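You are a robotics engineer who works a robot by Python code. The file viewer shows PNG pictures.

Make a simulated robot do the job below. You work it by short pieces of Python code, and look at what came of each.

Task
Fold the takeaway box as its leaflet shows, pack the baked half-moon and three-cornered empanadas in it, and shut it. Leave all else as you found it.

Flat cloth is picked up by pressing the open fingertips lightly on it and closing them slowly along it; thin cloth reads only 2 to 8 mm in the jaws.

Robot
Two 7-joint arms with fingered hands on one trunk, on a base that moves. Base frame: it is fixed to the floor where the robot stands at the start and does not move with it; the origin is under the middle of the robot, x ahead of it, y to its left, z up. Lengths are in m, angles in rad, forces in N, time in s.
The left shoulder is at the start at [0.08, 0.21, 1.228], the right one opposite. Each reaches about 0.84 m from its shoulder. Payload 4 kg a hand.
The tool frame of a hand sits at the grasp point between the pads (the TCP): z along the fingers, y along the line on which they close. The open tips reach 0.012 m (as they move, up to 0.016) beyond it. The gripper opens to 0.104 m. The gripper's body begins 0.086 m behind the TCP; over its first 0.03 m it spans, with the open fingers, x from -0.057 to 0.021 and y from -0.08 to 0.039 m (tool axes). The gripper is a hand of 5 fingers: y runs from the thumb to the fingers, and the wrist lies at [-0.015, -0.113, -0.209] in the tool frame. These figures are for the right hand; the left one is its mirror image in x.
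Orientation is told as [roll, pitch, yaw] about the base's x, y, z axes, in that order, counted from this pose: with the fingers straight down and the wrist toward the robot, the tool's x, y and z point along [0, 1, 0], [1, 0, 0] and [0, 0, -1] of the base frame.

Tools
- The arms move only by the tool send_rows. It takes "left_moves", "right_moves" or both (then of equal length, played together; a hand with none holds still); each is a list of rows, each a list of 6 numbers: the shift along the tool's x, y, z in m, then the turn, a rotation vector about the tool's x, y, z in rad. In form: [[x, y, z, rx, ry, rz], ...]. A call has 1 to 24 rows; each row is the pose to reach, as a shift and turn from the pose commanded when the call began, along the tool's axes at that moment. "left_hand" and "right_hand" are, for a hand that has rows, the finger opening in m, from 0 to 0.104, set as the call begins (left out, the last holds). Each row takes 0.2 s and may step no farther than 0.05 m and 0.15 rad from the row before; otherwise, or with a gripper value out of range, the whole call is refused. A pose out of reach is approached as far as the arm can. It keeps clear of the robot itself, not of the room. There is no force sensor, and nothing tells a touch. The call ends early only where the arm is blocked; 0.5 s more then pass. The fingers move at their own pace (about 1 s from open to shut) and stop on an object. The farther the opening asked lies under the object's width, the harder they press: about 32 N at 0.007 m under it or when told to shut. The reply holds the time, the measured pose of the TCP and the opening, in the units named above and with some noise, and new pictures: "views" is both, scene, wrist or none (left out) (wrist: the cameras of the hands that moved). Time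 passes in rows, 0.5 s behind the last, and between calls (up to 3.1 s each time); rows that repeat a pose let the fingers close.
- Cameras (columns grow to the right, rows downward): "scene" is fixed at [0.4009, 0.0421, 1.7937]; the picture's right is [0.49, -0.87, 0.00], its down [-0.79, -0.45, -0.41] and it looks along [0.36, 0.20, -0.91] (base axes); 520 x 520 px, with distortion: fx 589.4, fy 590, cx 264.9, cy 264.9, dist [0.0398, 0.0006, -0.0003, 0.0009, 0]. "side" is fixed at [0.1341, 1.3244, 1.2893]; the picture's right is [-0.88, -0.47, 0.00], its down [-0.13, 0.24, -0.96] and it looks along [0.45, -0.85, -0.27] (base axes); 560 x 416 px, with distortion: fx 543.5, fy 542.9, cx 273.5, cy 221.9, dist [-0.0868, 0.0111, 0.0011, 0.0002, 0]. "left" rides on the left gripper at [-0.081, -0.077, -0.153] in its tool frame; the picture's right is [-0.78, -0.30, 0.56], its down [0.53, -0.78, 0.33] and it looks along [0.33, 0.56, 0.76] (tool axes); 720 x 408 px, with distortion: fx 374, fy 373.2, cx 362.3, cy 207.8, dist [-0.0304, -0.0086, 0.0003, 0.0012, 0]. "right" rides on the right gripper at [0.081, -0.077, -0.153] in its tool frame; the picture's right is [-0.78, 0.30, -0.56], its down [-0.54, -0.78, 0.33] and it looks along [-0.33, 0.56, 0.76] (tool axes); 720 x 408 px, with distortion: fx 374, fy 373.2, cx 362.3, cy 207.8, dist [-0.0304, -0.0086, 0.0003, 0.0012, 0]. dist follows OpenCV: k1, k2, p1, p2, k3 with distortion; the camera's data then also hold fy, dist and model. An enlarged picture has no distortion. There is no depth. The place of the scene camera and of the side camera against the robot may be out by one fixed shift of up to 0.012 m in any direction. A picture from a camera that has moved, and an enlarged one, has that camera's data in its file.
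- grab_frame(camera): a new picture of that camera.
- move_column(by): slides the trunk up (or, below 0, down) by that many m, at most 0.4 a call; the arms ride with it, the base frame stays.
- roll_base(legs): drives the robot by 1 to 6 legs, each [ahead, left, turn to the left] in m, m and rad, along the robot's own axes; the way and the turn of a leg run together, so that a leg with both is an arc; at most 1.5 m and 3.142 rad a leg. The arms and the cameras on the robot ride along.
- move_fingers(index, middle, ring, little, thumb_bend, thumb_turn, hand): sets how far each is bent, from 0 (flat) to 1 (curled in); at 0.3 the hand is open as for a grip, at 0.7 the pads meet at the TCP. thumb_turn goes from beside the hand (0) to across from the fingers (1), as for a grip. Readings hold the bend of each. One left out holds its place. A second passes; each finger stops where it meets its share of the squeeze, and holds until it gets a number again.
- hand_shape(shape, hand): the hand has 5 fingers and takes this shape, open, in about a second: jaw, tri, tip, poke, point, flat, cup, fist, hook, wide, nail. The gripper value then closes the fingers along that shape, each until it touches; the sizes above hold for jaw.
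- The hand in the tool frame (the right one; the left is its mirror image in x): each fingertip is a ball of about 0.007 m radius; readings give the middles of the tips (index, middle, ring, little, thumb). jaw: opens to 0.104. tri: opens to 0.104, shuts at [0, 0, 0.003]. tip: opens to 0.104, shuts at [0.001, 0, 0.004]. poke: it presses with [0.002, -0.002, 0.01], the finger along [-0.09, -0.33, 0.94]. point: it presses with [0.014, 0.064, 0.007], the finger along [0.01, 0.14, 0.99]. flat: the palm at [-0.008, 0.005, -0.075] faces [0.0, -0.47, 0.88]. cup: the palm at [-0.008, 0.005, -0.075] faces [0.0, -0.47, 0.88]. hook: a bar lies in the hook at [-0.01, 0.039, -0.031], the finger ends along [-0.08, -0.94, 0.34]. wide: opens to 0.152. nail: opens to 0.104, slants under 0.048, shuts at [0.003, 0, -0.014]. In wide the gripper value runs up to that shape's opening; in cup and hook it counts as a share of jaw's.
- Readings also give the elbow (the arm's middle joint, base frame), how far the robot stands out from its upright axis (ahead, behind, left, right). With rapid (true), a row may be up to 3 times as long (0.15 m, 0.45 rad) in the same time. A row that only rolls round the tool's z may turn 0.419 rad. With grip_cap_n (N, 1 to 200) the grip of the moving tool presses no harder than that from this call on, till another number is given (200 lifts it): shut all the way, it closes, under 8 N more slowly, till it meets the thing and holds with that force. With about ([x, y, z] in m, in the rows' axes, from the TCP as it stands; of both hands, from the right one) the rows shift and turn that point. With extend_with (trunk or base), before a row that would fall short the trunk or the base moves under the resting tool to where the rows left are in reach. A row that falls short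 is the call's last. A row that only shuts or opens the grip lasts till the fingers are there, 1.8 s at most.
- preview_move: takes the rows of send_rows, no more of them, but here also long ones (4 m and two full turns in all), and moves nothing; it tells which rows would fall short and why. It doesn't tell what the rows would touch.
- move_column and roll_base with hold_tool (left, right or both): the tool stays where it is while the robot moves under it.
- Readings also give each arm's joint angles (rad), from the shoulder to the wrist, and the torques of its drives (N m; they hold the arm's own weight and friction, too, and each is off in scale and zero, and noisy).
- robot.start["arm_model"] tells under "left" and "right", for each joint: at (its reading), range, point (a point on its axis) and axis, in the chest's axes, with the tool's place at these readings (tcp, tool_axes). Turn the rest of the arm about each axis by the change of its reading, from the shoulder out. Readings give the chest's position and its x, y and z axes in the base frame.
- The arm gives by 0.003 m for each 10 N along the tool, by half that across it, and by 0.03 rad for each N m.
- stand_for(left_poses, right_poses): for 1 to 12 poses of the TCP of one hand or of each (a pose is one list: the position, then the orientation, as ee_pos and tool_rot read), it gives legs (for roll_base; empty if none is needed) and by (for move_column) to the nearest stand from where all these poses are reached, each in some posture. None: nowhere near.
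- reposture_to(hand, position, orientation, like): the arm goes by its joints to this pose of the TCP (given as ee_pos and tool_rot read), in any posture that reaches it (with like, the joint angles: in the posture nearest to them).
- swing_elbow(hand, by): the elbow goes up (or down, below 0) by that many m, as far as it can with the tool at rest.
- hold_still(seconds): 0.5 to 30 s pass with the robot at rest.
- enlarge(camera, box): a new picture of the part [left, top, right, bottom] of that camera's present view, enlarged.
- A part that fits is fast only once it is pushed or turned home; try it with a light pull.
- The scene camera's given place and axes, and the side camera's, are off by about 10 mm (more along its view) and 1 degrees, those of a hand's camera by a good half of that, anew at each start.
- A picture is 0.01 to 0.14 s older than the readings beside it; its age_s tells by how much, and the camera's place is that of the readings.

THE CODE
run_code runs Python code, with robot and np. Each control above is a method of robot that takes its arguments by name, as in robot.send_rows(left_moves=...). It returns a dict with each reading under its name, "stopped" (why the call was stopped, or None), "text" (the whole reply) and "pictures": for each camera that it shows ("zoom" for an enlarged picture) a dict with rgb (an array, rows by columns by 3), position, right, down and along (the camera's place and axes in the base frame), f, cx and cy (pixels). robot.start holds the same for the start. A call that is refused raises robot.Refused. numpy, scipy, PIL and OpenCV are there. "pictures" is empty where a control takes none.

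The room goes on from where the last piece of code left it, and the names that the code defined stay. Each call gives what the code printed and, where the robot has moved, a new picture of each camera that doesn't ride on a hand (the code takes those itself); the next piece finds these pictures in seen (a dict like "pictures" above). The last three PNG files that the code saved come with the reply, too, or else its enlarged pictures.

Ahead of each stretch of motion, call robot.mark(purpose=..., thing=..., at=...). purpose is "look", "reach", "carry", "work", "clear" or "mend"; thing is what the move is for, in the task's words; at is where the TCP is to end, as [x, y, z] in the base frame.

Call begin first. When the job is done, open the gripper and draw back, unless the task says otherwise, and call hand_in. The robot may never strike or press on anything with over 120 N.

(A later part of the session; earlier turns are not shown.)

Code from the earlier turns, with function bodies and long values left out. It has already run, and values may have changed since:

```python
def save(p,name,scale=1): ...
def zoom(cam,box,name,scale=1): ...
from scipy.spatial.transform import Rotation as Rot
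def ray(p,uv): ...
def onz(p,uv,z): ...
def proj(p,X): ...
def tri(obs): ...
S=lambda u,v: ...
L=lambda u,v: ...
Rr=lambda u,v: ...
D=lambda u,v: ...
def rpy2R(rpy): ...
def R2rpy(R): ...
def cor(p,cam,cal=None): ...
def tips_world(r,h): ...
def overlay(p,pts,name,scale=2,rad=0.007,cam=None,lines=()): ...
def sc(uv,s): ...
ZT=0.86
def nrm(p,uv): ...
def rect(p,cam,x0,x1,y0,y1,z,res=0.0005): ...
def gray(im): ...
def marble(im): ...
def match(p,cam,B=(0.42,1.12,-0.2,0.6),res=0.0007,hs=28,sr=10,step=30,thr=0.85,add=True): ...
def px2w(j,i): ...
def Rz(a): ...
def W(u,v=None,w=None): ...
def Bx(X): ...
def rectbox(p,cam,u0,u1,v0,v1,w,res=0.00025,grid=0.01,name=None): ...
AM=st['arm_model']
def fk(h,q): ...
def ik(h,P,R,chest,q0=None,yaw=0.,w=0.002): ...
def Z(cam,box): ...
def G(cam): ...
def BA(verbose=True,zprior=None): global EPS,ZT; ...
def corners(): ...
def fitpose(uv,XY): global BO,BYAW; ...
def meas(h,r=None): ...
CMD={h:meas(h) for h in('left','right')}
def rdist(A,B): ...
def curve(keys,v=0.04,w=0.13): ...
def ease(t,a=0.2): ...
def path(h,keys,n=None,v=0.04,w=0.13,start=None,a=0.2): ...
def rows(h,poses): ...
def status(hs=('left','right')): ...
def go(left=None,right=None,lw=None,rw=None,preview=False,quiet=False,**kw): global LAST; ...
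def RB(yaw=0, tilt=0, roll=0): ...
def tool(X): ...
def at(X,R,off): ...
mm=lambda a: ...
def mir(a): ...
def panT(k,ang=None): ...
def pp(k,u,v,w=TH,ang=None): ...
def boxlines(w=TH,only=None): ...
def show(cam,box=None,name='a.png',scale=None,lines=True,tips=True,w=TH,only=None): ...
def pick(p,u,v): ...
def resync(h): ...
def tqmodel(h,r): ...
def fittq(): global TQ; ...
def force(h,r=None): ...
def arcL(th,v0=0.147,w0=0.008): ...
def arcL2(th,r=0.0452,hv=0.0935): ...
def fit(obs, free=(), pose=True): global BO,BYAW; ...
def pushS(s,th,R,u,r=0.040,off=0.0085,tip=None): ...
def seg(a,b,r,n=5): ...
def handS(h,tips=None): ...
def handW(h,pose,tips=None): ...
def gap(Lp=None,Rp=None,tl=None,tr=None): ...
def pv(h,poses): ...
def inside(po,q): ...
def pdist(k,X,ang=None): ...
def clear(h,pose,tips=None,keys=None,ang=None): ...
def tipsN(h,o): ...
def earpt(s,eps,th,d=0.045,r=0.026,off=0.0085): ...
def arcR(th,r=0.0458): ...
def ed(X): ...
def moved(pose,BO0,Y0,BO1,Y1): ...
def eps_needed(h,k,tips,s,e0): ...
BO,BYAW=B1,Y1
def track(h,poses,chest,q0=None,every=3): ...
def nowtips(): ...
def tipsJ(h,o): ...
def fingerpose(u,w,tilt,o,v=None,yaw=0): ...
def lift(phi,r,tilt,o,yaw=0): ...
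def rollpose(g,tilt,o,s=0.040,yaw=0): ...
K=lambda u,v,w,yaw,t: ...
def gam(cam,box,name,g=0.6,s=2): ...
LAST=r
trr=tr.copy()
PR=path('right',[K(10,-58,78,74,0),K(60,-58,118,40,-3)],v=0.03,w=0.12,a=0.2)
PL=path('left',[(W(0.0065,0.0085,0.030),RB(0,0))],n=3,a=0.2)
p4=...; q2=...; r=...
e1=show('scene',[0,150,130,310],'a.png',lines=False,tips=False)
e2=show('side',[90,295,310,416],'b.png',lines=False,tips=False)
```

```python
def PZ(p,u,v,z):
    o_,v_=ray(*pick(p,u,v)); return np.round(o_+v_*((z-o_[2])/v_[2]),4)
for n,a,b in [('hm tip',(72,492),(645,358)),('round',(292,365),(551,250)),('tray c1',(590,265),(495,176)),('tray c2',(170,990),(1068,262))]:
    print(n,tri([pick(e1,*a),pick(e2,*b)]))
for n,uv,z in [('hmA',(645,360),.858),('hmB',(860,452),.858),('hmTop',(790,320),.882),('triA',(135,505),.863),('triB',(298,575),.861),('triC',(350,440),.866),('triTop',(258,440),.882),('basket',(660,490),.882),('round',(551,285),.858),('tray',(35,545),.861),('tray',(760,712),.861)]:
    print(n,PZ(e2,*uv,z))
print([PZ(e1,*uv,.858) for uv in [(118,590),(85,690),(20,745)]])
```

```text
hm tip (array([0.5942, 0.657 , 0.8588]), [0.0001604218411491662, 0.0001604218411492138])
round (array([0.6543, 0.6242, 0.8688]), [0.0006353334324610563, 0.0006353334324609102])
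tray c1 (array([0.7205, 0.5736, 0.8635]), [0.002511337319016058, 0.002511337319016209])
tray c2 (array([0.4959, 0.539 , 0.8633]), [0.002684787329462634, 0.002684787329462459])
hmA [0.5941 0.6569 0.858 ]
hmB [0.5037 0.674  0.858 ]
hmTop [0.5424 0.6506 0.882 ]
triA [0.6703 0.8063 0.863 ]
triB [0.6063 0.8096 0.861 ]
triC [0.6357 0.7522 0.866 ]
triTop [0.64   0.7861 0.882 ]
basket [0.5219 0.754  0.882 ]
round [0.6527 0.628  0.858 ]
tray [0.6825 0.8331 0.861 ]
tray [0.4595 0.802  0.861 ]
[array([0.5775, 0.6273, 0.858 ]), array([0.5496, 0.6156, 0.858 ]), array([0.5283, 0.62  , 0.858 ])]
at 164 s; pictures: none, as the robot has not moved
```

```python
def fposeR(u,v,w,tilt,o,yaw=0,roll=0,k=1):
    t=tipsJ('right',o); return at(W(u,v,w),RB(yaw,tilt,roll),t[k])
def RW(yaw,tilt=0,roll=0): return RB(yaw-np.degrees(BYAW),tilt,roll)
qL=LAST['left_joint angles']; qR=LAST['right_joint angles']
for ch in [(0.10,0.142,1.227),(0.12,0.16,1.227),(0.12,0.20,1.227),(0.12,0.20,1.15)]:
    ch=np.array(ch); print('chest',ch)
    for n,h,p in [('hook-15','right',fposeR(.345,-.075,.02,-15,.05)),('hook-5','right',fposeR(.345,-.075,.02,-5,.05)),('hook0','right',fposeR(.345,-.075,.02,0,.05)),('mid','right',fposeR(.275,-.075,.13,-15,.05)),('top','right',fposeR(.16,-.075,.175,0,.004,roll=35)),('top-','right',fposeR(.16,-.075,.175,0,.004,roll=-35)),
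                  ('wall','left',(W(.004,.008,.03),RB(0,8))),('hm79','left',(np.array([.546,.645,.866]),RW(79))),('hm-100','left',(np.array([.546,.645,.866]),RW(-100))),('tri27','left',(np.array([.645,.793,.866]),RW(27)))]:
        q,e,el=ik(h,*p,ch,qL if h=='left' else qR); print('  ',n,round(e*1e3,1),np.round(q,2))
print(RB(0,0,35)[:,2], AM['right']['range'])
```

```text
chest [0.1   0.142 1.227]
   hook-15 21.2 [-0.19  1.35 -0.53  0.06  0.36 -0.98  0.45]
   hook-5 0.2 [-0.19  1.28 -0.57  0.16  0.27 -0.92  0.55]
   hook0 0.1 [-0.14  1.15 -0.56  0.4   0.15 -0.94  0.63]
   mid 0.1 [-0.11  1.27 -0.47  0.66  0.27 -1.54  0.53]
   top 0.0 [ 0.07  0.66 -0.24  1.68  0.38 -1.48  0.69]
   top- 0.0 [-0.24  1.12 -0.79  1.07 -0.17 -1.95  0.56]
   wall 0.0 [ 0.47  0.12 -1.05  1.94 -0.23 -1.29  0.44]
   hm79 0.0 [ 0.96  0.5  -0.63  1.51 -0.26 -1.58  0.99]
   hm-100 0.3 [ 0.85  1.19 -0.52  0.27  0.9  -1.93 -2.42]
   tri27 0.1 [ 1.01  1.04 -0.59  0.6   0.66 -0.93 -0.28]
chest [0.12  0.16  1.227]
   hook-15 5.5 [-0.17  1.35 -0.53  0.06  0.37 -1.03  0.41]
   hook-5 0.1 [-0.09  1.12 -0.52  0.49  0.19 -1.07  0.55]
   hook0 0.1 [-0.06  1.03 -0.53  0.63  0.1  -1.05  0.61]
   mid 0.0 [-0.05  1.18 -0.45  0.85  0.25 -1.62  0.52]
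   top 0.0 [ 0.11  0.61 -0.23  1.77  0.4  -1.52  0.67]
   top- 0.1 [-0.29  0.98 -0.56  1.22 -0.43 -1.98  0.4 ]
   wall 0.0 [ 0.4   0.07 -1.06  1.97 -0.31 -1.31  0.5 ]
   hm79 0.0 [ 0.96  0.41 -0.62  1.62 -0.31 -1.61  0.96]
   hm-100 0.1 [ 0.99  1.07 -0.72  0.58  1.1  -1.98 -2.27]
   tri27 0.1 [ 1.09  0.94 -0.61  0.81  0.61 -1.01 -0.22]
chest [0.12  0.2   1.227]
   hook-15 1.5 [-0.1   1.35 -0.52  0.06  0.38 -1.04  0.33]
   hook-5 0.1 [-0.    1.09 -0.5   0.56  0.19 -1.09  0.47]
   hook0 0.1 [ 0.02  1.   -0.5   0.7   0.11 -1.05  0.52]
   mid 0.0 [ 0.03  1.15 -0.44  0.9   0.26 -1.64  0.45]
   top 0.0 [ 0.2   0.61 -0.19  1.77  0.47 -1.55  0.57]
   top- 0.1 [-0.17  0.94 -0.6   1.33 -0.4  -1.98  0.35]
   wall 0.0 [ 0.32  0.28 -1.22  1.88 -0.28 -1.41  0.77]
   hm79 0.0 [ 0.9   0.36 -0.64  1.68 -0.36 -1.67  1.03]
   hm-100 0.1 [ 1.03  0.98 -0.8   0.8   1.18 -1.98 -2.11]
   tri27 0.0 [ 1.1   0.84 -0.65  1.    0.53 -1.07 -0.1 ]
chest [0.12 0.2  1.15]
   hook-15 0.2 [-0.06  1.4  -0.49  0.24  0.36 -1.26  0.35]
   hook-5 0.1 [ 0.01  1.17 -0.48  0.68  0.21 -1.27  0.45]
   hook0 0.0 [ 0.03  1.08 -0.48  0.81  0.14 -1.24  0.48]
   mid 0.0 [ 0.02  1.32 -0.42  0.86  0.29 -1.76  0.44]
   top 0.0 [ 0.15  0.83 -0.13  1.76  0.49 -1.76  0.65]
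   top- 0.1 [-0.43  1.03 -0.17  1.32 -0.75 -1.98  0.03]
   wall 0.0 [ 0.17  0.54 -1.11  2.   -0.09 -1.7   0.83]
   hm79 0.0 [ 0.88  0.53 -0.63  1.79 -0.28 -1.91  0.97]
   hm-100 0.1 [ 1.14  1.18 -1.08  0.92  1.57 -1.98 -1.94]
   tri27 0.0 [ 1.1   0.94 -0.6   1.1   0.54 -1.26 -0.06]
[ 0.0883  0.5667 -0.8192] [[-1.8675, 1.8675], [-1.15192, 2.16421], [-2.56563, 2.56563], [0.03491, 2.56563], [-2.86234, 2.86234], [-2.00713, 2.00713], [-3.00197, 3.00197]]
at 164 s; pictures: none, as the robot has not moved
```

```python
robot.mark(purpose='reach',thing='lid of the takeaway box',at=[float(x) for x in CMD['right'][0]+[0.106,0.024,0]])
r=robot.roll_base(legs=[[0.106,0.024,0]],hold_tool='left'); LAST=r
print(r['stopped'],[l for l in r['text'].split('\n') if l.startswith(('robot','chest p','clock','stands'))])
print(np.round((meas('left')[0]-CMD['left'][0])*1e3,1))
CMD['right']=meas('right'); status()
p4=show('scene',[130,200,410,480],'a.png')
q2=show('side',[290,215,390,290],'b.png')
```

```text
None ['clock: 166.8', 'robot x, y, heading: [0.1154, 0.1652, 0.007]', 'stands out: [0.598, 0.27, 0.33, 0.303]', 'chest position: [0.1199, 0.1652, 1.2286]']
[-0.   1.9 -0.8]
left box [ 1.4 10.9 29.2] dev mm [-0.   1.9 -0.8] rot [ 0.002  0.006 -0.002] w 0.0353 tips(box) [[25.5, 5.0, 25.2], [-24.7, 11.7, 26.5]] tq [-0.15, 5.34, 1.57, 5.55, -0.73, 0.71, -0.03]
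right box [127.9 -47.1 123.5] dev mm [0. 0. 0.] rot [0. 0. 0.] w 0.0471 tips(box) [[155.5, -16.3, 116.9], [110.7, -59.8, 121.4]] tq [0.13, 11.52, 1.78, 4.43, 0.03, 0.75, 0.01]
at 167 s; pictures: scene, side, a.png, b.png
```

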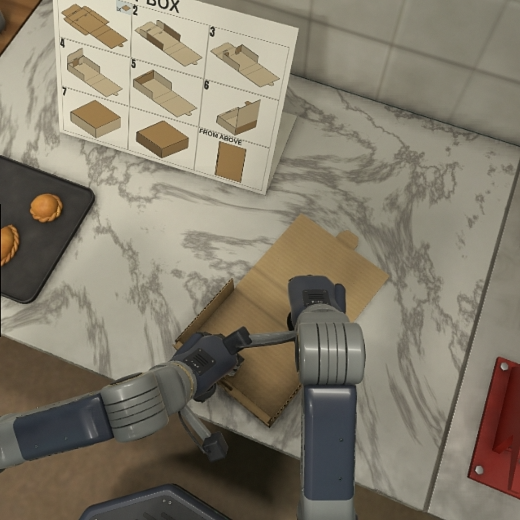

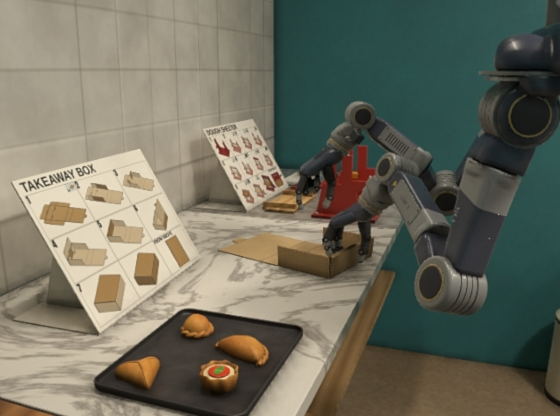

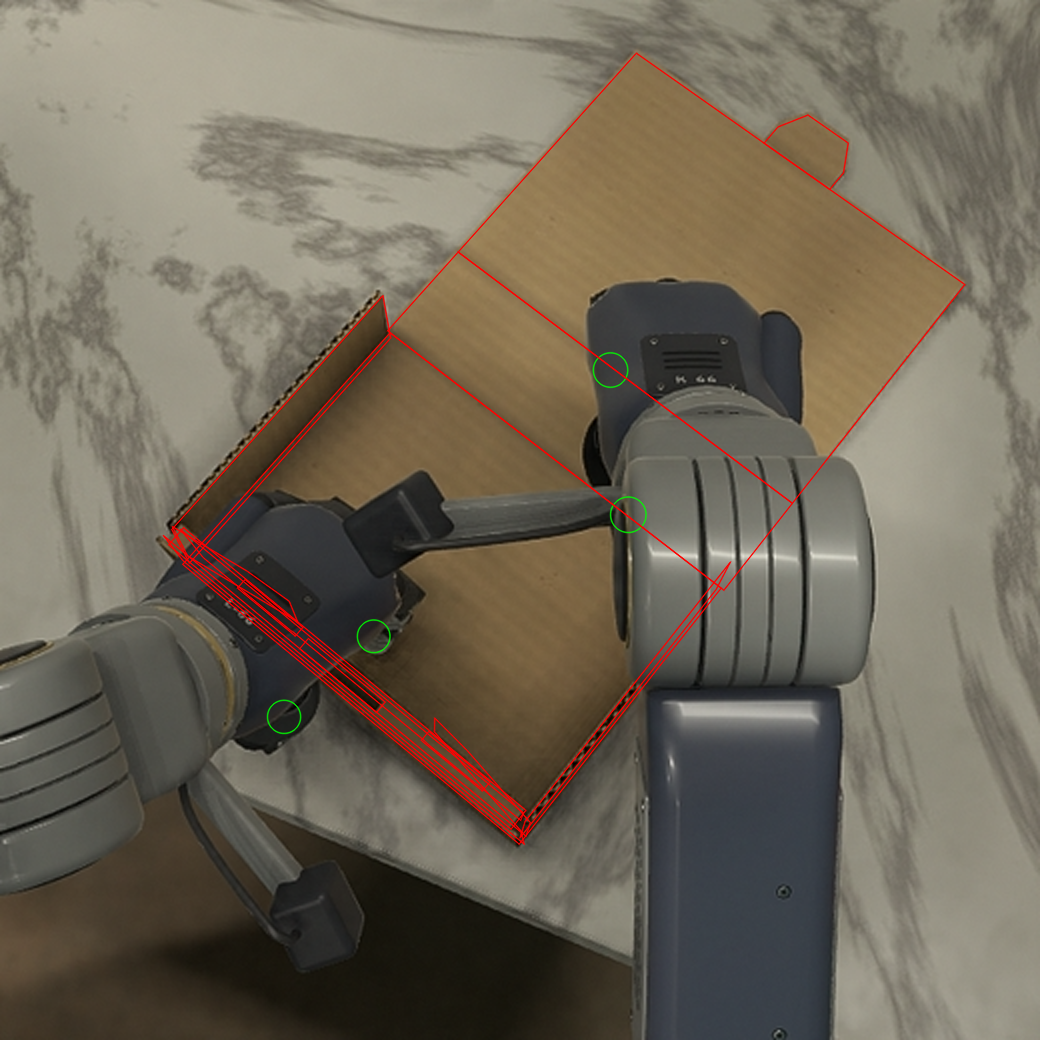

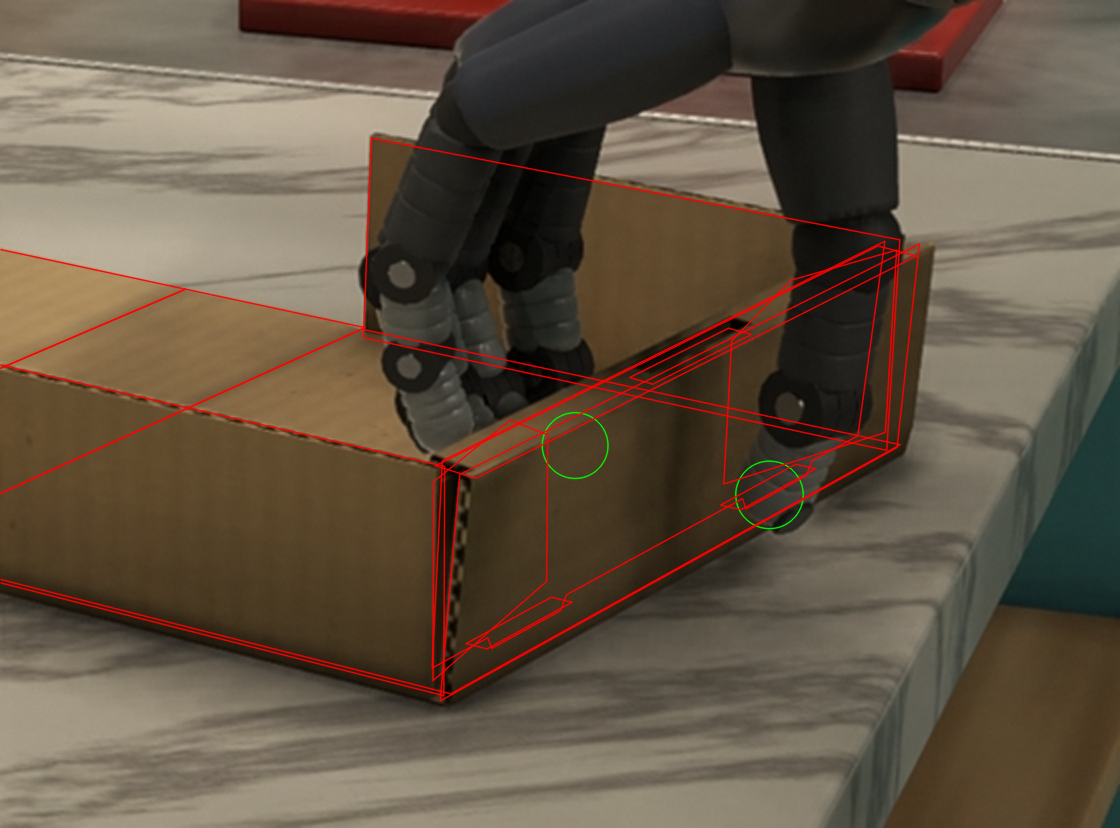

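```python
robot.mark(purpose='reach',thing='lid of the takeaway box',at=[float(x) for x in W(0.34,-0.07,0.05)])
r=robot.move_fingers(index=0.77,middle=0.75,ring=0.75,little=1.0,thumb_bend=0.08,hand='right'); LAST=r
print(r['right_bend'],r['right_fingertips']); print(nowtips()['right'])
pa=show('side',[285,150,365,225],'a.png',lines=False)
pb=show('right',None,'b.png',lines=False)
```

```text
[0.77, 0.87, 0.87, 1.0, 0.0, 0.97] [[0.0045, -0.007, -0.0069], [-0.0092, -0.0064, -0.0341], [-0.0251, -0.0089, -0.0401], [-0.0367, -0.0095, -0.0671], [0.0039, -0.0761, -0.0062]]
[[ 0.006  -0.0067 -0.0075]
 [-0.0089 -0.0064 -0.0345]
 [-0.024  -0.0087 -0.0404]
 [-0.0358 -0.01   -0.0683]
 [ 0.0046 -0.075  -0.007 ]]
at 168 s; pictures: scene, side, a.png, b.png
```

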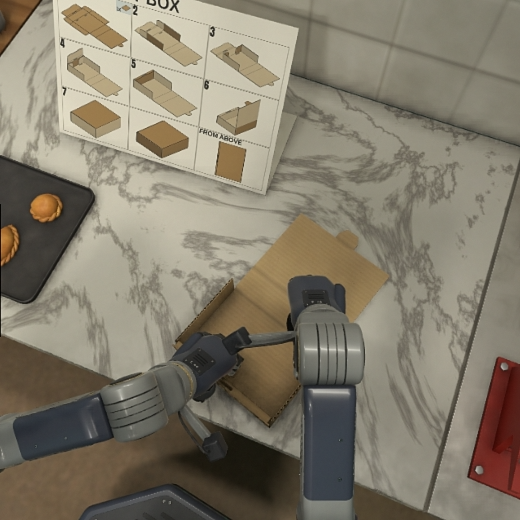

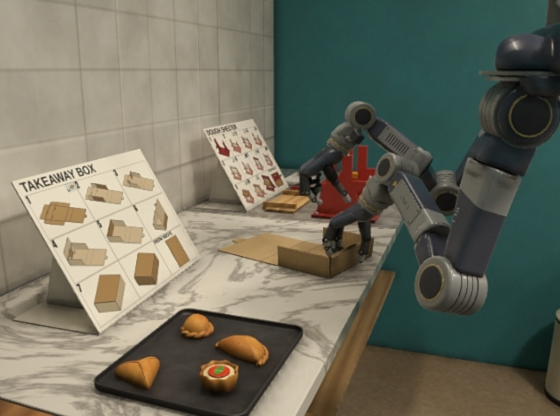

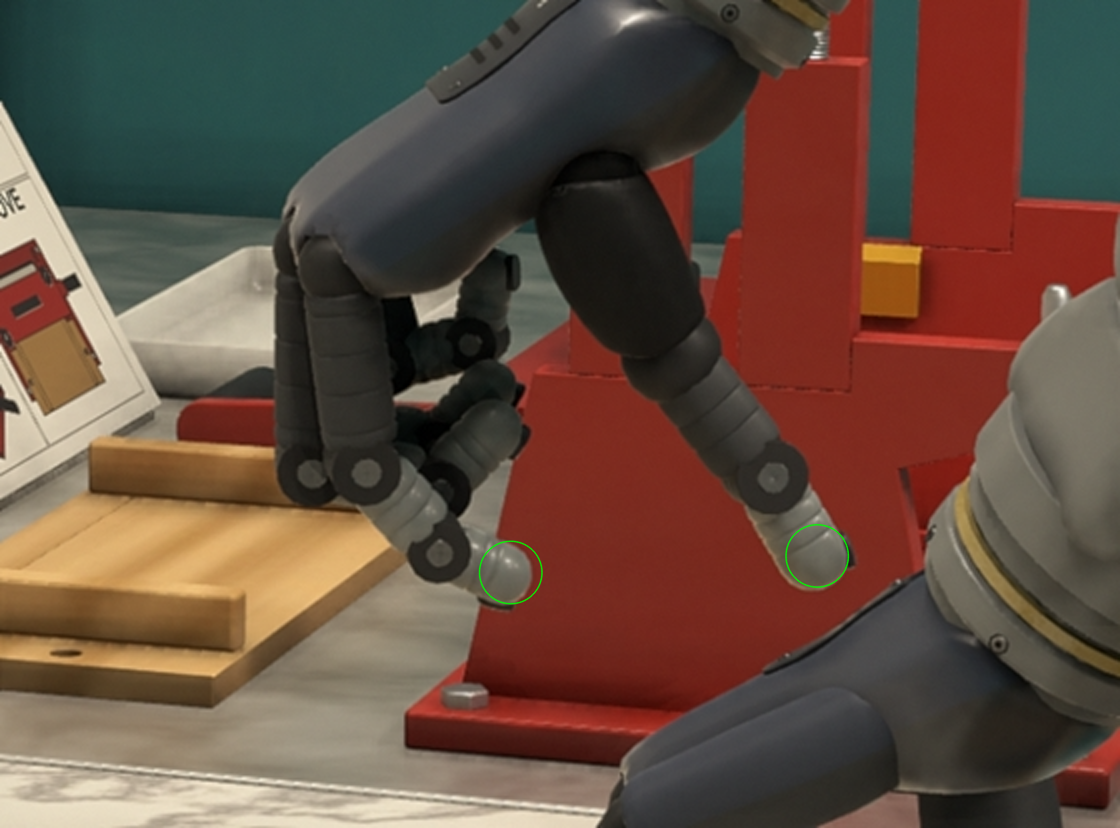

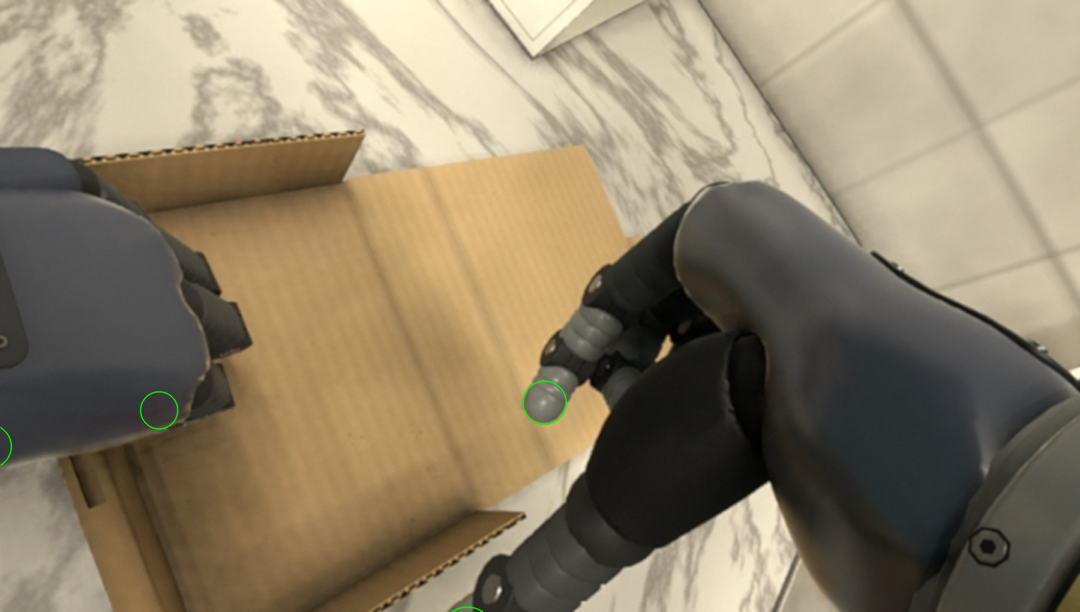

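```python
def pitchR(a): return Rz(BYAW)@Rot.from_rotvec([0,-np.radians(a),0]).as_matrix()@Rz(-BYAW)
def pitched(pose,a,du=0,dw=0):
    C=W(-0.0015,0,0); Rp=pitchR(a); return (C+Rp@(pose[0]-C)+Rz(BYAW)@[du,0,dw],Rp@pose[1])
G0=(W(0.0028,0.009,0.029),RB(0,0))
TI=np.array([0.0055,-0.007,-0.007]); trr=nowtips()['right']; 
PL1=[G0]*4
PL2=path('left',[pitched(G0,7,-0.014,-0.002),pitched(G0,14,-0.024,-0.003)],n=7,start=G0,a=0.2)
PR=path('right',[K(250,-52,130,12,-4),K(308,-62,112,0,-5)],n=11,a=0.2)
print(gap(PL1+PL2,PR,tipsJ('left',0.012),trr))
pv('right',[PR[-1],K(308,-62,62,0,-5),K(291,-62,62,0,-5)])
r=go(left=PL1+PL2,right=PR,preview=True)
if 'fall short' not in r['text']:
    robot.mark(purpose='work',thing='takeaway box (tip it to lift the lid off the counter)',at=[float(x) for x in PL2[-1][0]])
    r=go(left=PL1+PL2,right=PR,lw=0.003,grip_cap_n=26)
    print(force('left'),r['right_bend'],r['right_fingertips'])
    p4=show('scene',[130,200,410,480],'a.png',lines=False)
    q2=show('side',[200,160,400,300],'b.png',lines=False)
```

```text
[ 73.  86.  96. 107. 123. 146. 171. 196. 218. 236. 242.]
right every row is in reach
11 rows: every row is in reach
left fingertips at the last pose, as now bent (base frame): [[0.534, 0.183, 0.878], [0.537, 0.2, 0.878], [0.54, 0.216, 0.882], [0.541, 0.232, 0.894], [0.487, 0.197, 0.867]]
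right fingertips at the last pose, as now bent (base frame): [[0.833, 0.07, 0.963], [0.833, 0.055, 0.99], [0.829, 0.04, 0.996], [0.829, 0.029, 1.023], [0.765, 0.079, 0.968]]
left box [-30.3   9.7  27.5] dev mm [-1.8  1.   1.4] rot [ 0.006  0.005 -0.005] w 0.0074 tips(box) [[-18.9, 3.5, 26.0], [-40.3, 7.4, 22.7]] tq [-0.02, -0.59, -1.02, 5.23, -0.49, 0.31, -0.1]
right box [313.5 -67.7 106.2] dev mm [-0.9 -0.1  1.8] rot [-0.002  0.002  0.003] w 0.0526 tips(box) [[306.4, -63.1, 114.3], [238.3, -64.0, 119.2]] tq [0.63, 17.25, 0.65, 5.67, -0.4, 0.58, 0.04]
[ 2.2 -1.8  2.6] [0.77, 0.75, 0.75, 1.0, 0.0, 0.97] [[0.0046, -0.0078, -0.0074], [-0.01, -0.0029, -0.006], [-0.0269, -0.0033, -0.0087], [-0.0367, -0.0095, -0.0671], [0.0039, -0.0761, -0.0062]]
at 171 s; pictures: scene, side, a.png, b.png
```

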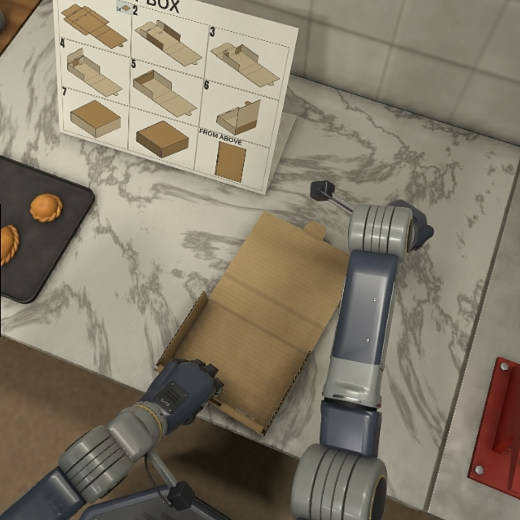

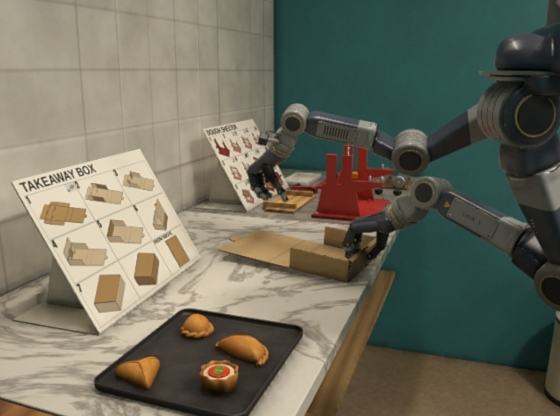

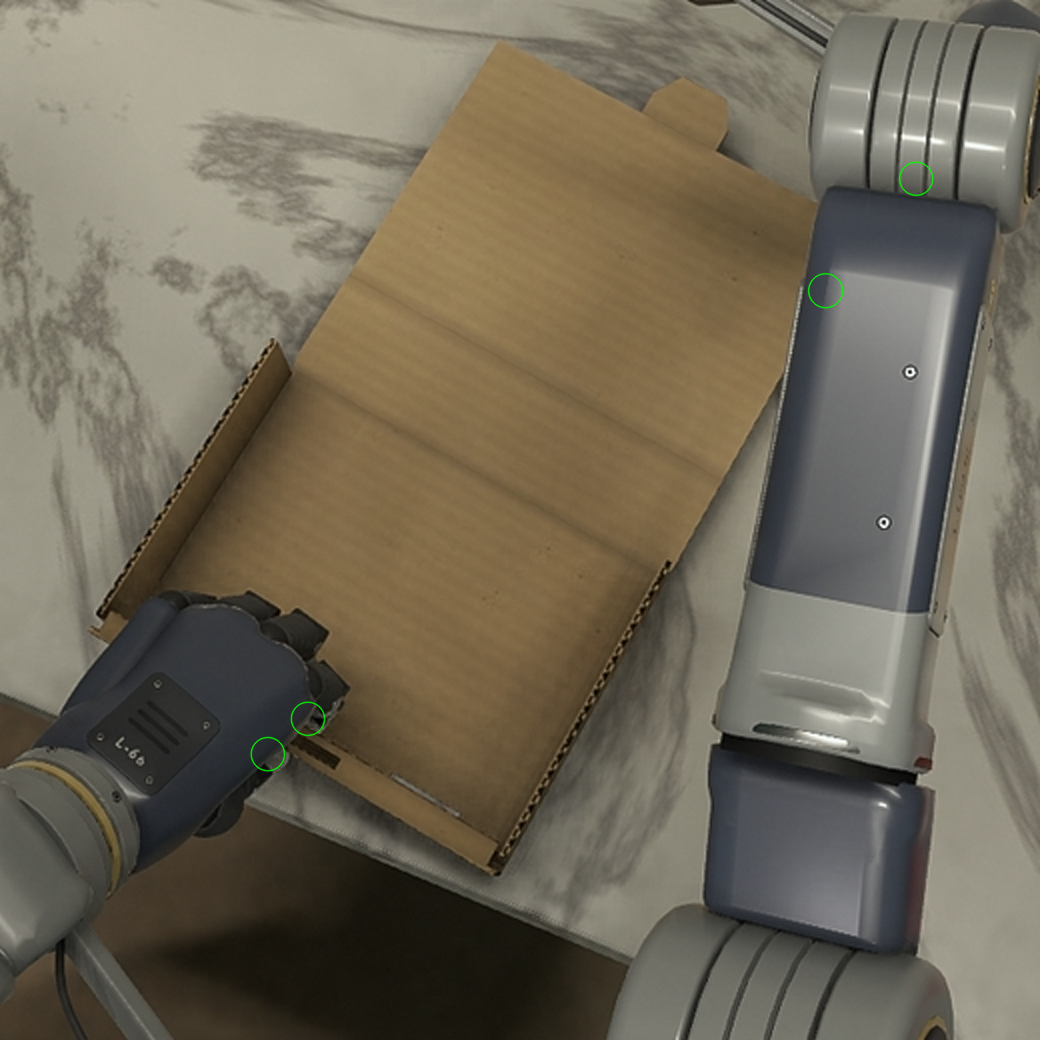

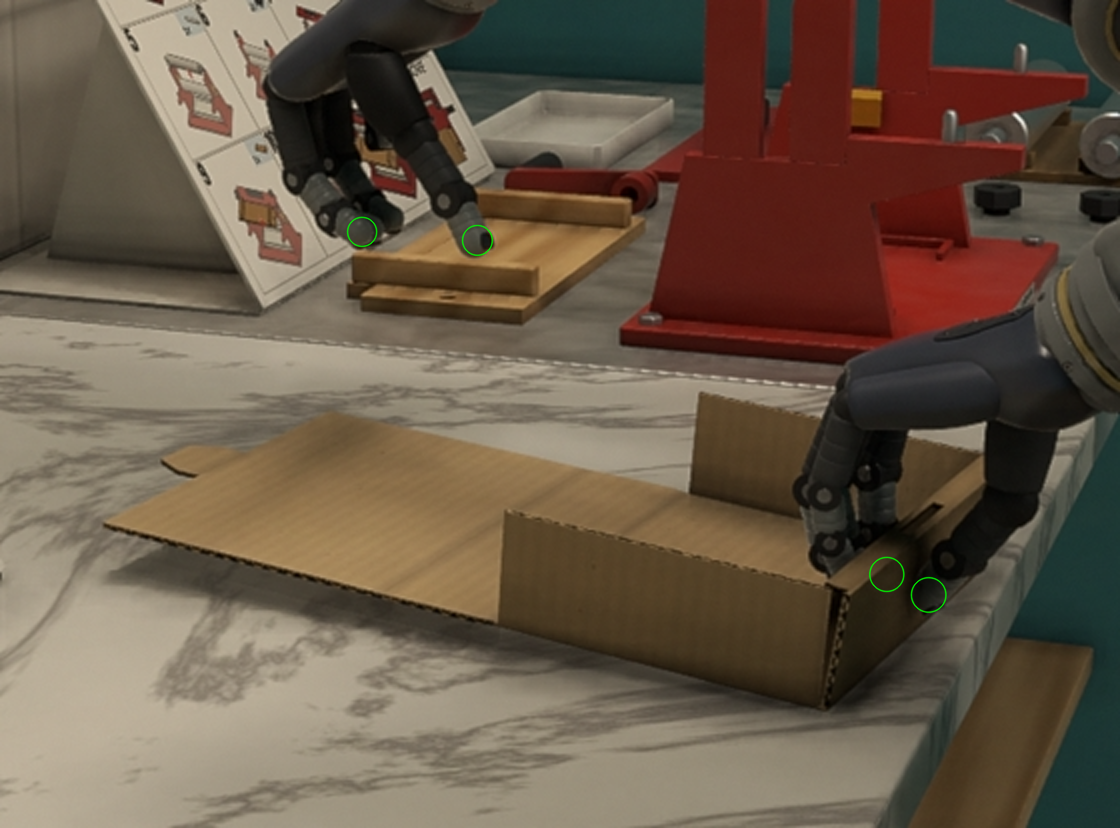

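```python
pr=show('right',None,'a.png',lines=False)
for n,a,b in [('lidL',(499,41),(103,523)),('sLb',(275,341),(506,511)),('sLf',(101,614),(832,586)),('sRb',(668,563),(700,393)),('tabL',(686,78),(161,461)),('bL',(292,373),(499,621))]:
    X,res=tri([pick(p4,*a),pick(q2,*b)]); print(n,np.round(X,4),round((X[2]-ZT)*1e3,1),np.round(res,4))
print(nowtips()['left'],LAST['left_bend'])
pl=show('left',None,'b.png',lines=False)
pz=gam('scene',[195,385,275,445],'c.png')
```

```text
lidL [0.8422 0.2789 0.8753] 25.7 [0.0004 0.0004]
sLb [0.6475 0.2785 0.9103] 60.6 [0.0003 0.0003]
sLf [0.5098 0.2777 0.9011] 51.5 [0.0003 0.0003]
sRb [0.6466 0.0833 0.9107] 61.0 [0.0005 0.0005]
tabL [0.8694 0.1914 0.8759] 26.3 [0.0001 0.0001]
bL [0.6514 0.2769 0.8624] 12.8 [0.0001 0.0001]
[[-0.005   0.0097  0.0033]
 [ 0.0119  0.0081  0.0029]
 [ 0.0287  0.0063 -0.0007]
 [ 0.0432  0.0048 -0.0124]
 [-0.0004 -0.0124  0.0009]] [0.67, 0.69, 0.7, 0.71, 0.65, 1.0]
at 171 s; pictures: scene, side, a.png, b.png, c.png
```

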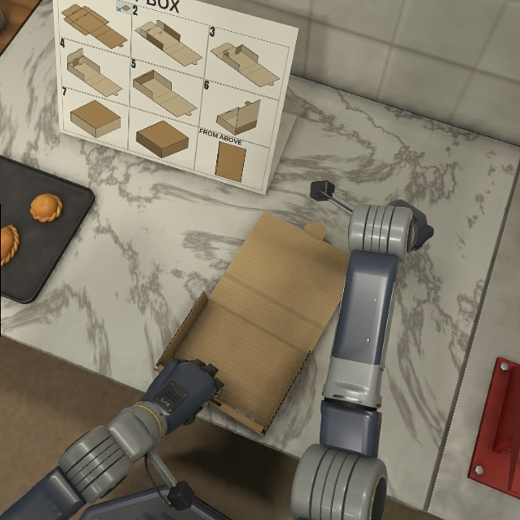

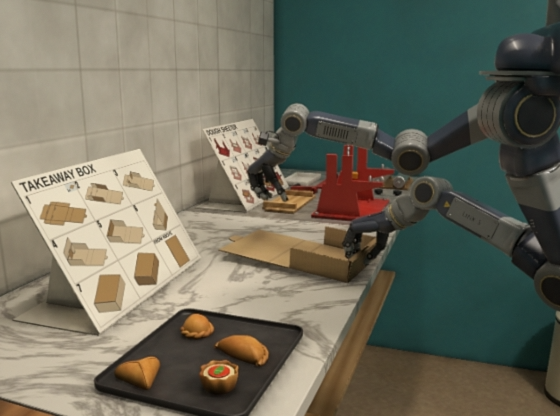

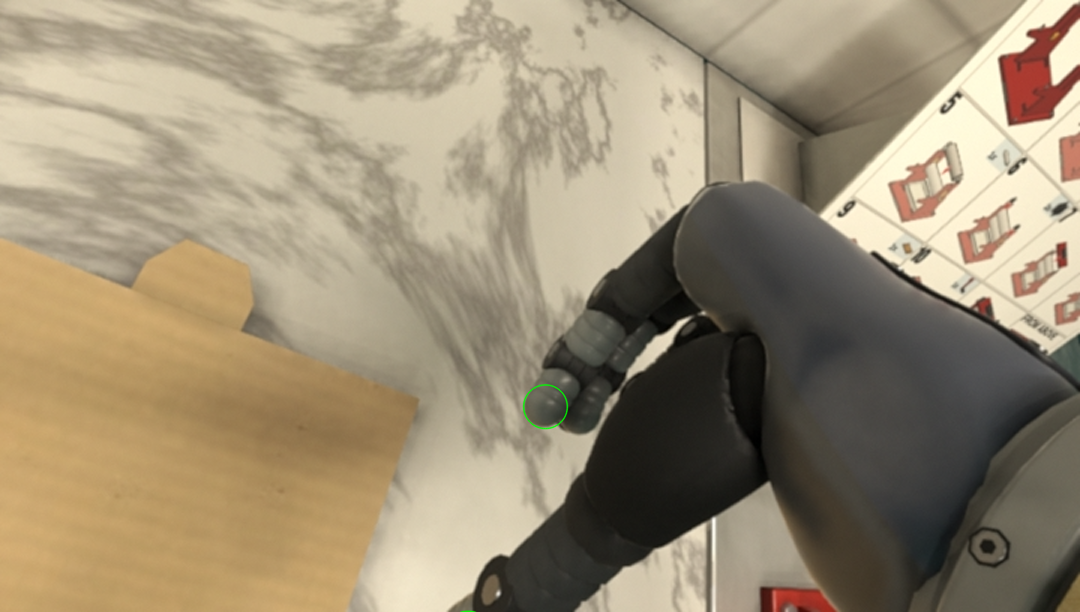

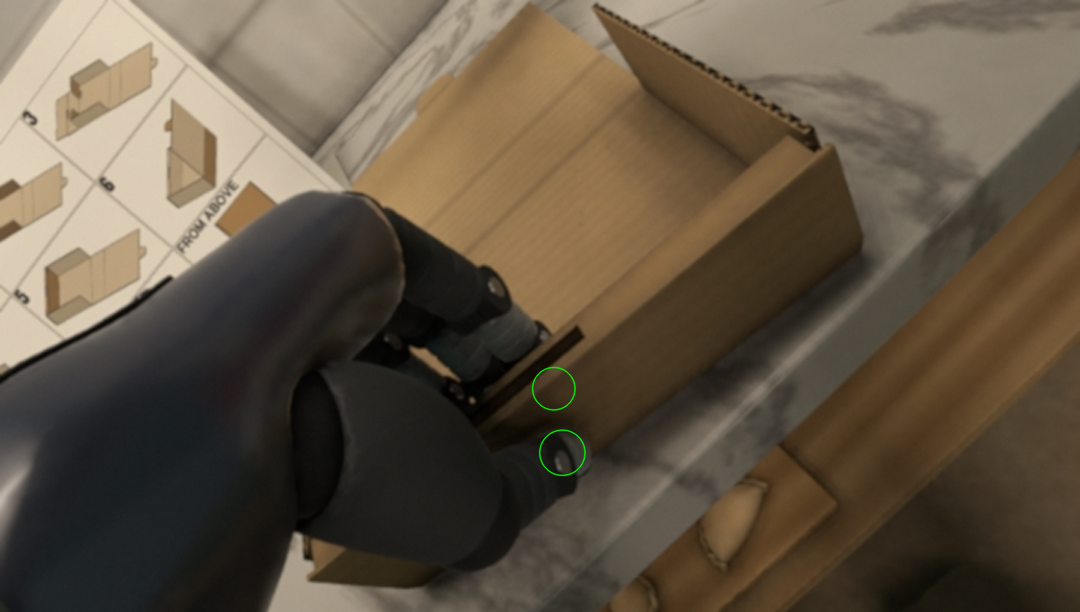

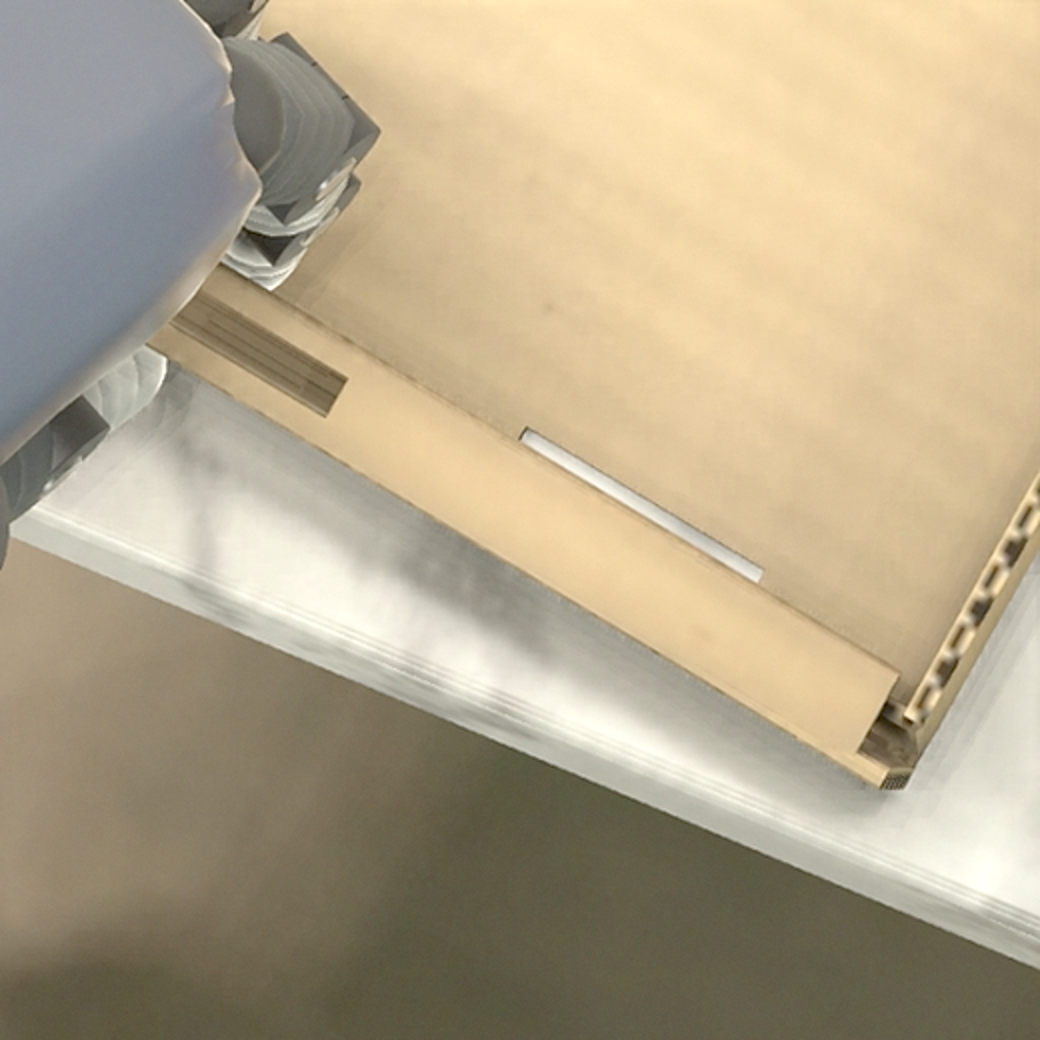

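```python
BO=np.array([0.5113,0.1806,ZT]); BYAW=0.0
G1=CMD['left']
PL=path('left',[pitched(G1,9,0,-0.001)],n=5,a=0.2)
trr=np.array(LAST['right_fingertips']); TI=trr[0].copy()
PR=path('right',[K(338,-63,104,0,-5)],n=5,a=0.2)
pv('right',[PR[-1],K(338,-63,62,0,-5),K(320,-63,62,0,-5)])
r=go(left=PL,right=PR,preview=True)
if 'fall short' not in r['text']:
    robot.mark(purpose='work',thing='takeaway box (tip it to lift the lid off the counter)',at=[float(x) for x in PL[-1][0]])
    r=go(left=PL,right=PR)
    print(force('left'))
    p4=show('scene',[130,180,410,460],'a.png',lines=False)
    q2=show('side',[200,160,400,300],'b.png',lines=False)
    pr=show('right',None,'c.png',lines=False)
```

```text
right every row is in reach
5 rows: every row is in reach
left fingertips at the last pose, as now bent (base frame): [[0.517, 0.185, 0.876], [0.518, 0.202, 0.875], [0.517, 0.219, 0.879], [0.514, 0.234, 0.89], [0.497, 0.193, 0.869]]
right fingertips at the last pose, as now bent (base frame): [[0.849, 0.118, 0.955], [0.854, 0.103, 0.953], [0.853, 0.087, 0.956], [0.853, 0.077, 1.014], [0.782, 0.118, 0.959]]
left box [-7.1 12.5 26.9] dev mm [-3.4  1.6  1.8] rot [ 0.003  0.006 -0.006] w 0.0084 tips(box) [[2.9, 6.5, 26.3], [-17.0, 13.4, 21.1]] tq [-0.1, -1.79, -0.51, 4.64, -0.4, 0.15, -0.1]
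right box [344.9 -66.7  96.4] dev mm [-0.2  0.9  0.5] rot [ 0.003 -0.001 -0.   ] w 0.0526 tips(box) [[337.8, -62.1, 104.5], [269.6, -62.8, 109.2]] tq [0.25, 18.46, 0.21, 6.13, -0.31, 0.59, 0.03]
[ 2.4 -2.1  4.4]
at 172 s; pictures: scene, side, a.png, b.png, c.png
```

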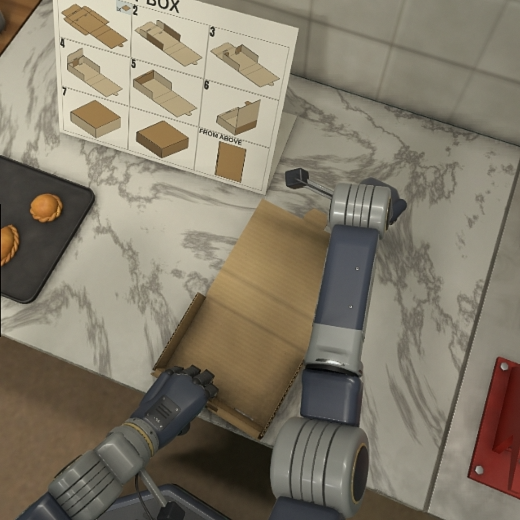

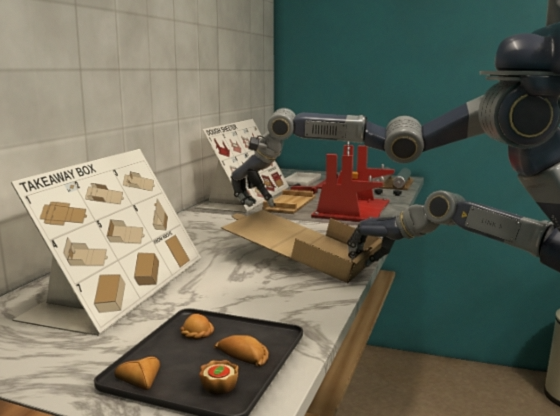

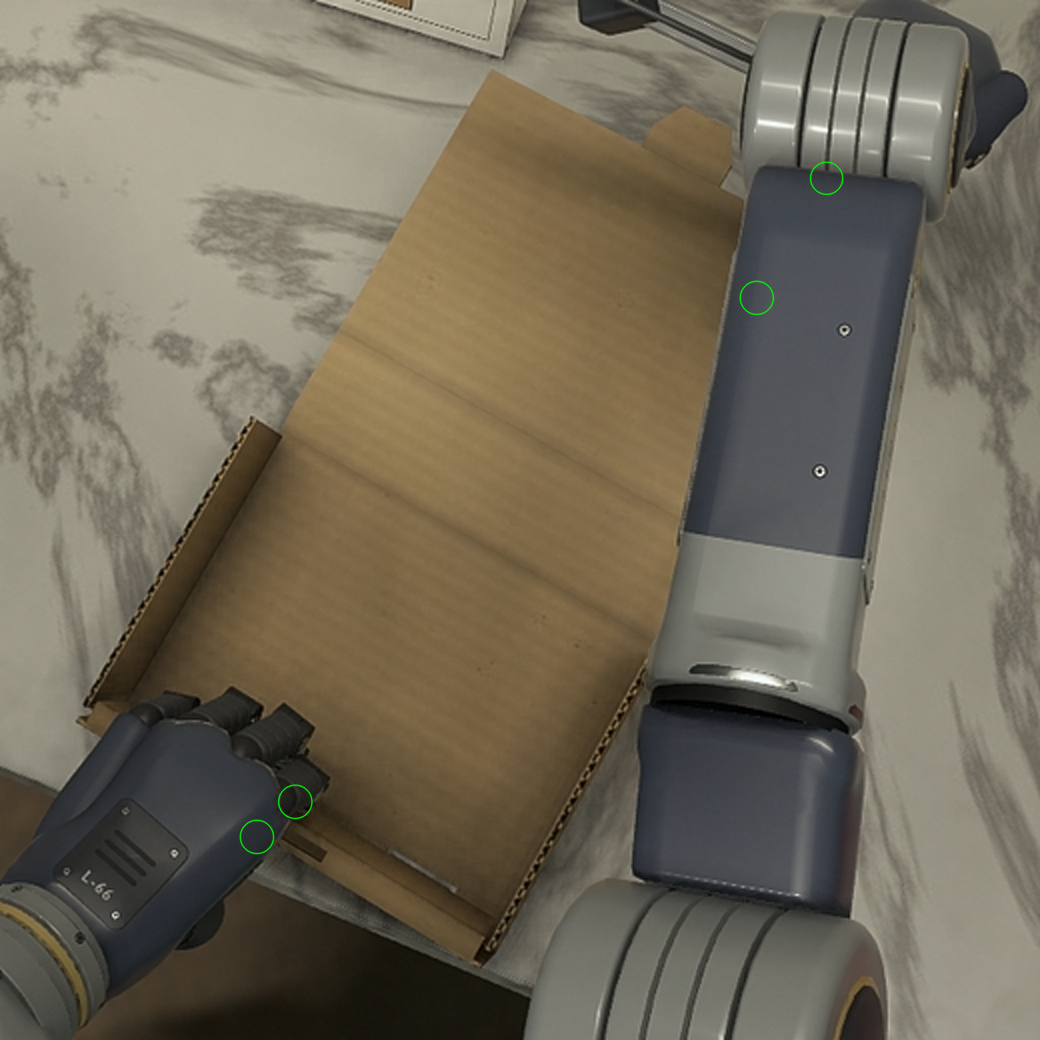

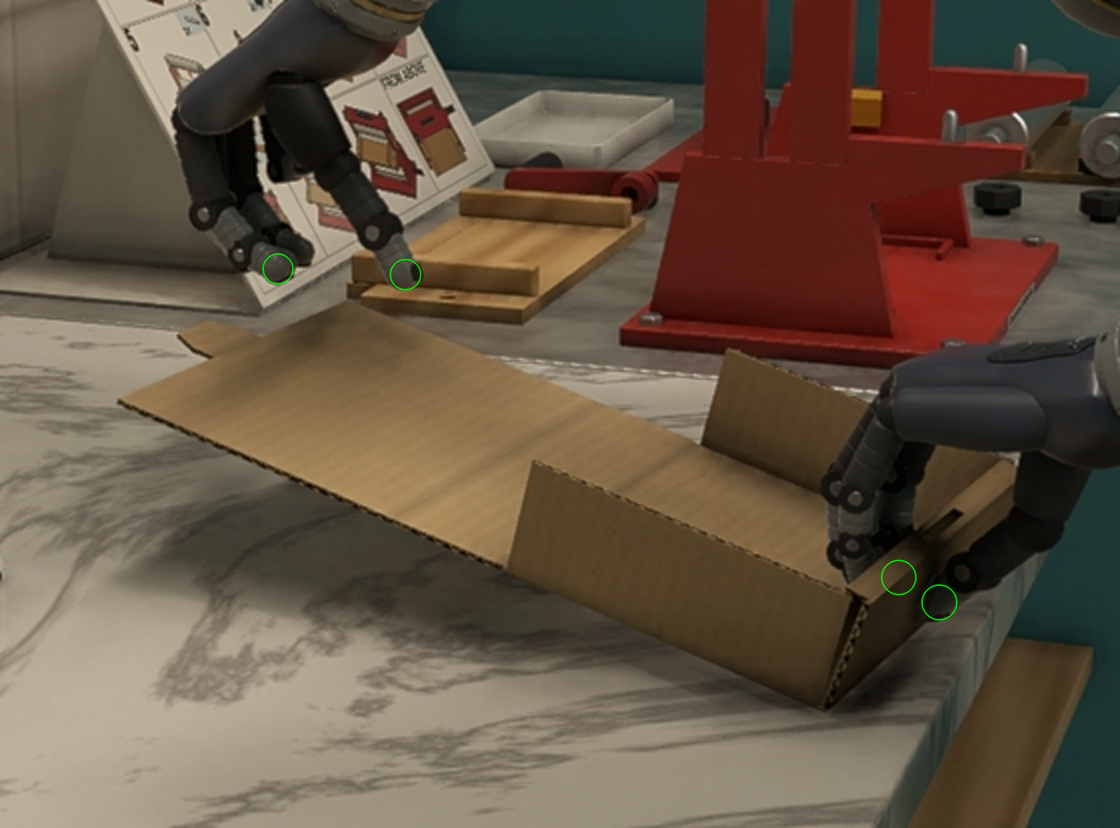

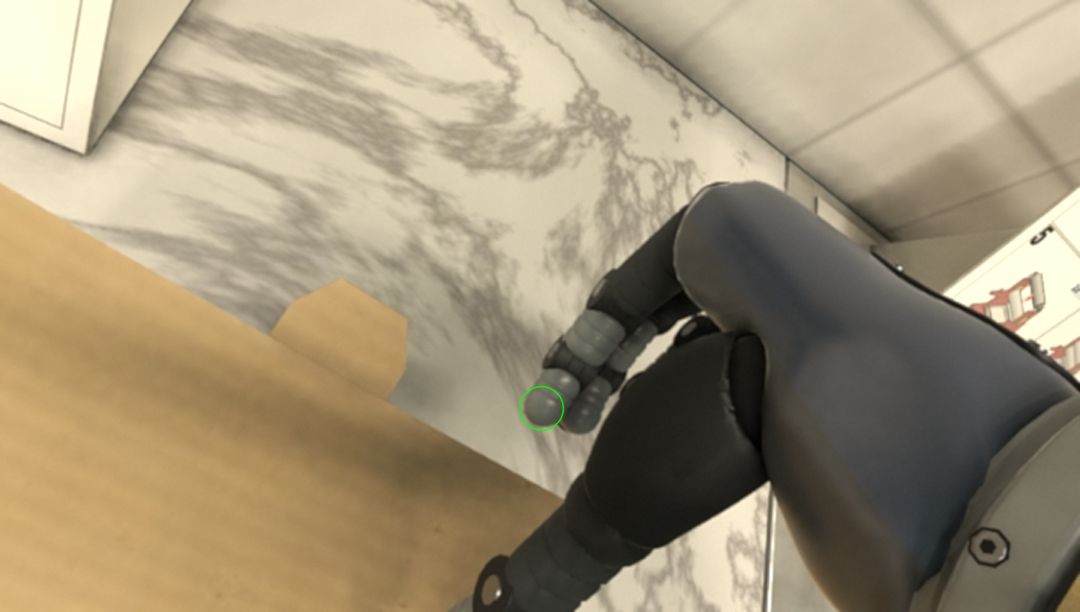

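```python
PT={}
for n,a,b in [('lidL',(492,70),(117,401)),('sLb',(254,418),(535,461)),('sLf',(88,707),(852,595)),('tabL',(686,105),(178,336)),('bL',(283,436),(507,567))]:
    X,res=tri([pick(p4,*a),pick(q2,*b)]); PT[n]=X; print(n,np.round(Bx(X)*1e3,1),np.round(res,4))
X,res=tri([pick(p4,722,186),pick(pr,388,400)]); print('tab root R',np.round(Bx(X)*1e3,1),res)
X,res=tri([pick(p4,643,146),pick(pr,271,333)]); print('tab root L',np.round(Bx(X)*1e3,1),res)
print('lidR',np.round(Bx(PZ(q2,347,302,PT['lidL'][2]))*1e3,1))
```

```text
lidL [322.5  97.3  81.5] [0.0003 0.0003]
sLb [123.7  98.1  83.5] [0. 0.]
sLf [-10.3  97.8  49.4] [0.0001 0.0001]
tabL [347.5  10.8  87.4] [0.0003 0.0003]
bL [136.3  96.2  36.4] [0.0004 0.0004]
tab root R [322.  -21.5  83.1] [3.730824902452988e-05, 3.730824902430801e-05]
tab root L [323.   18.7  81.2] [0.00022280299939815562, 0.0002228029993981577]
lidR [ 322.  -100.3   81.5]
at 172 s; pictures: none, as the robot has not moved
```

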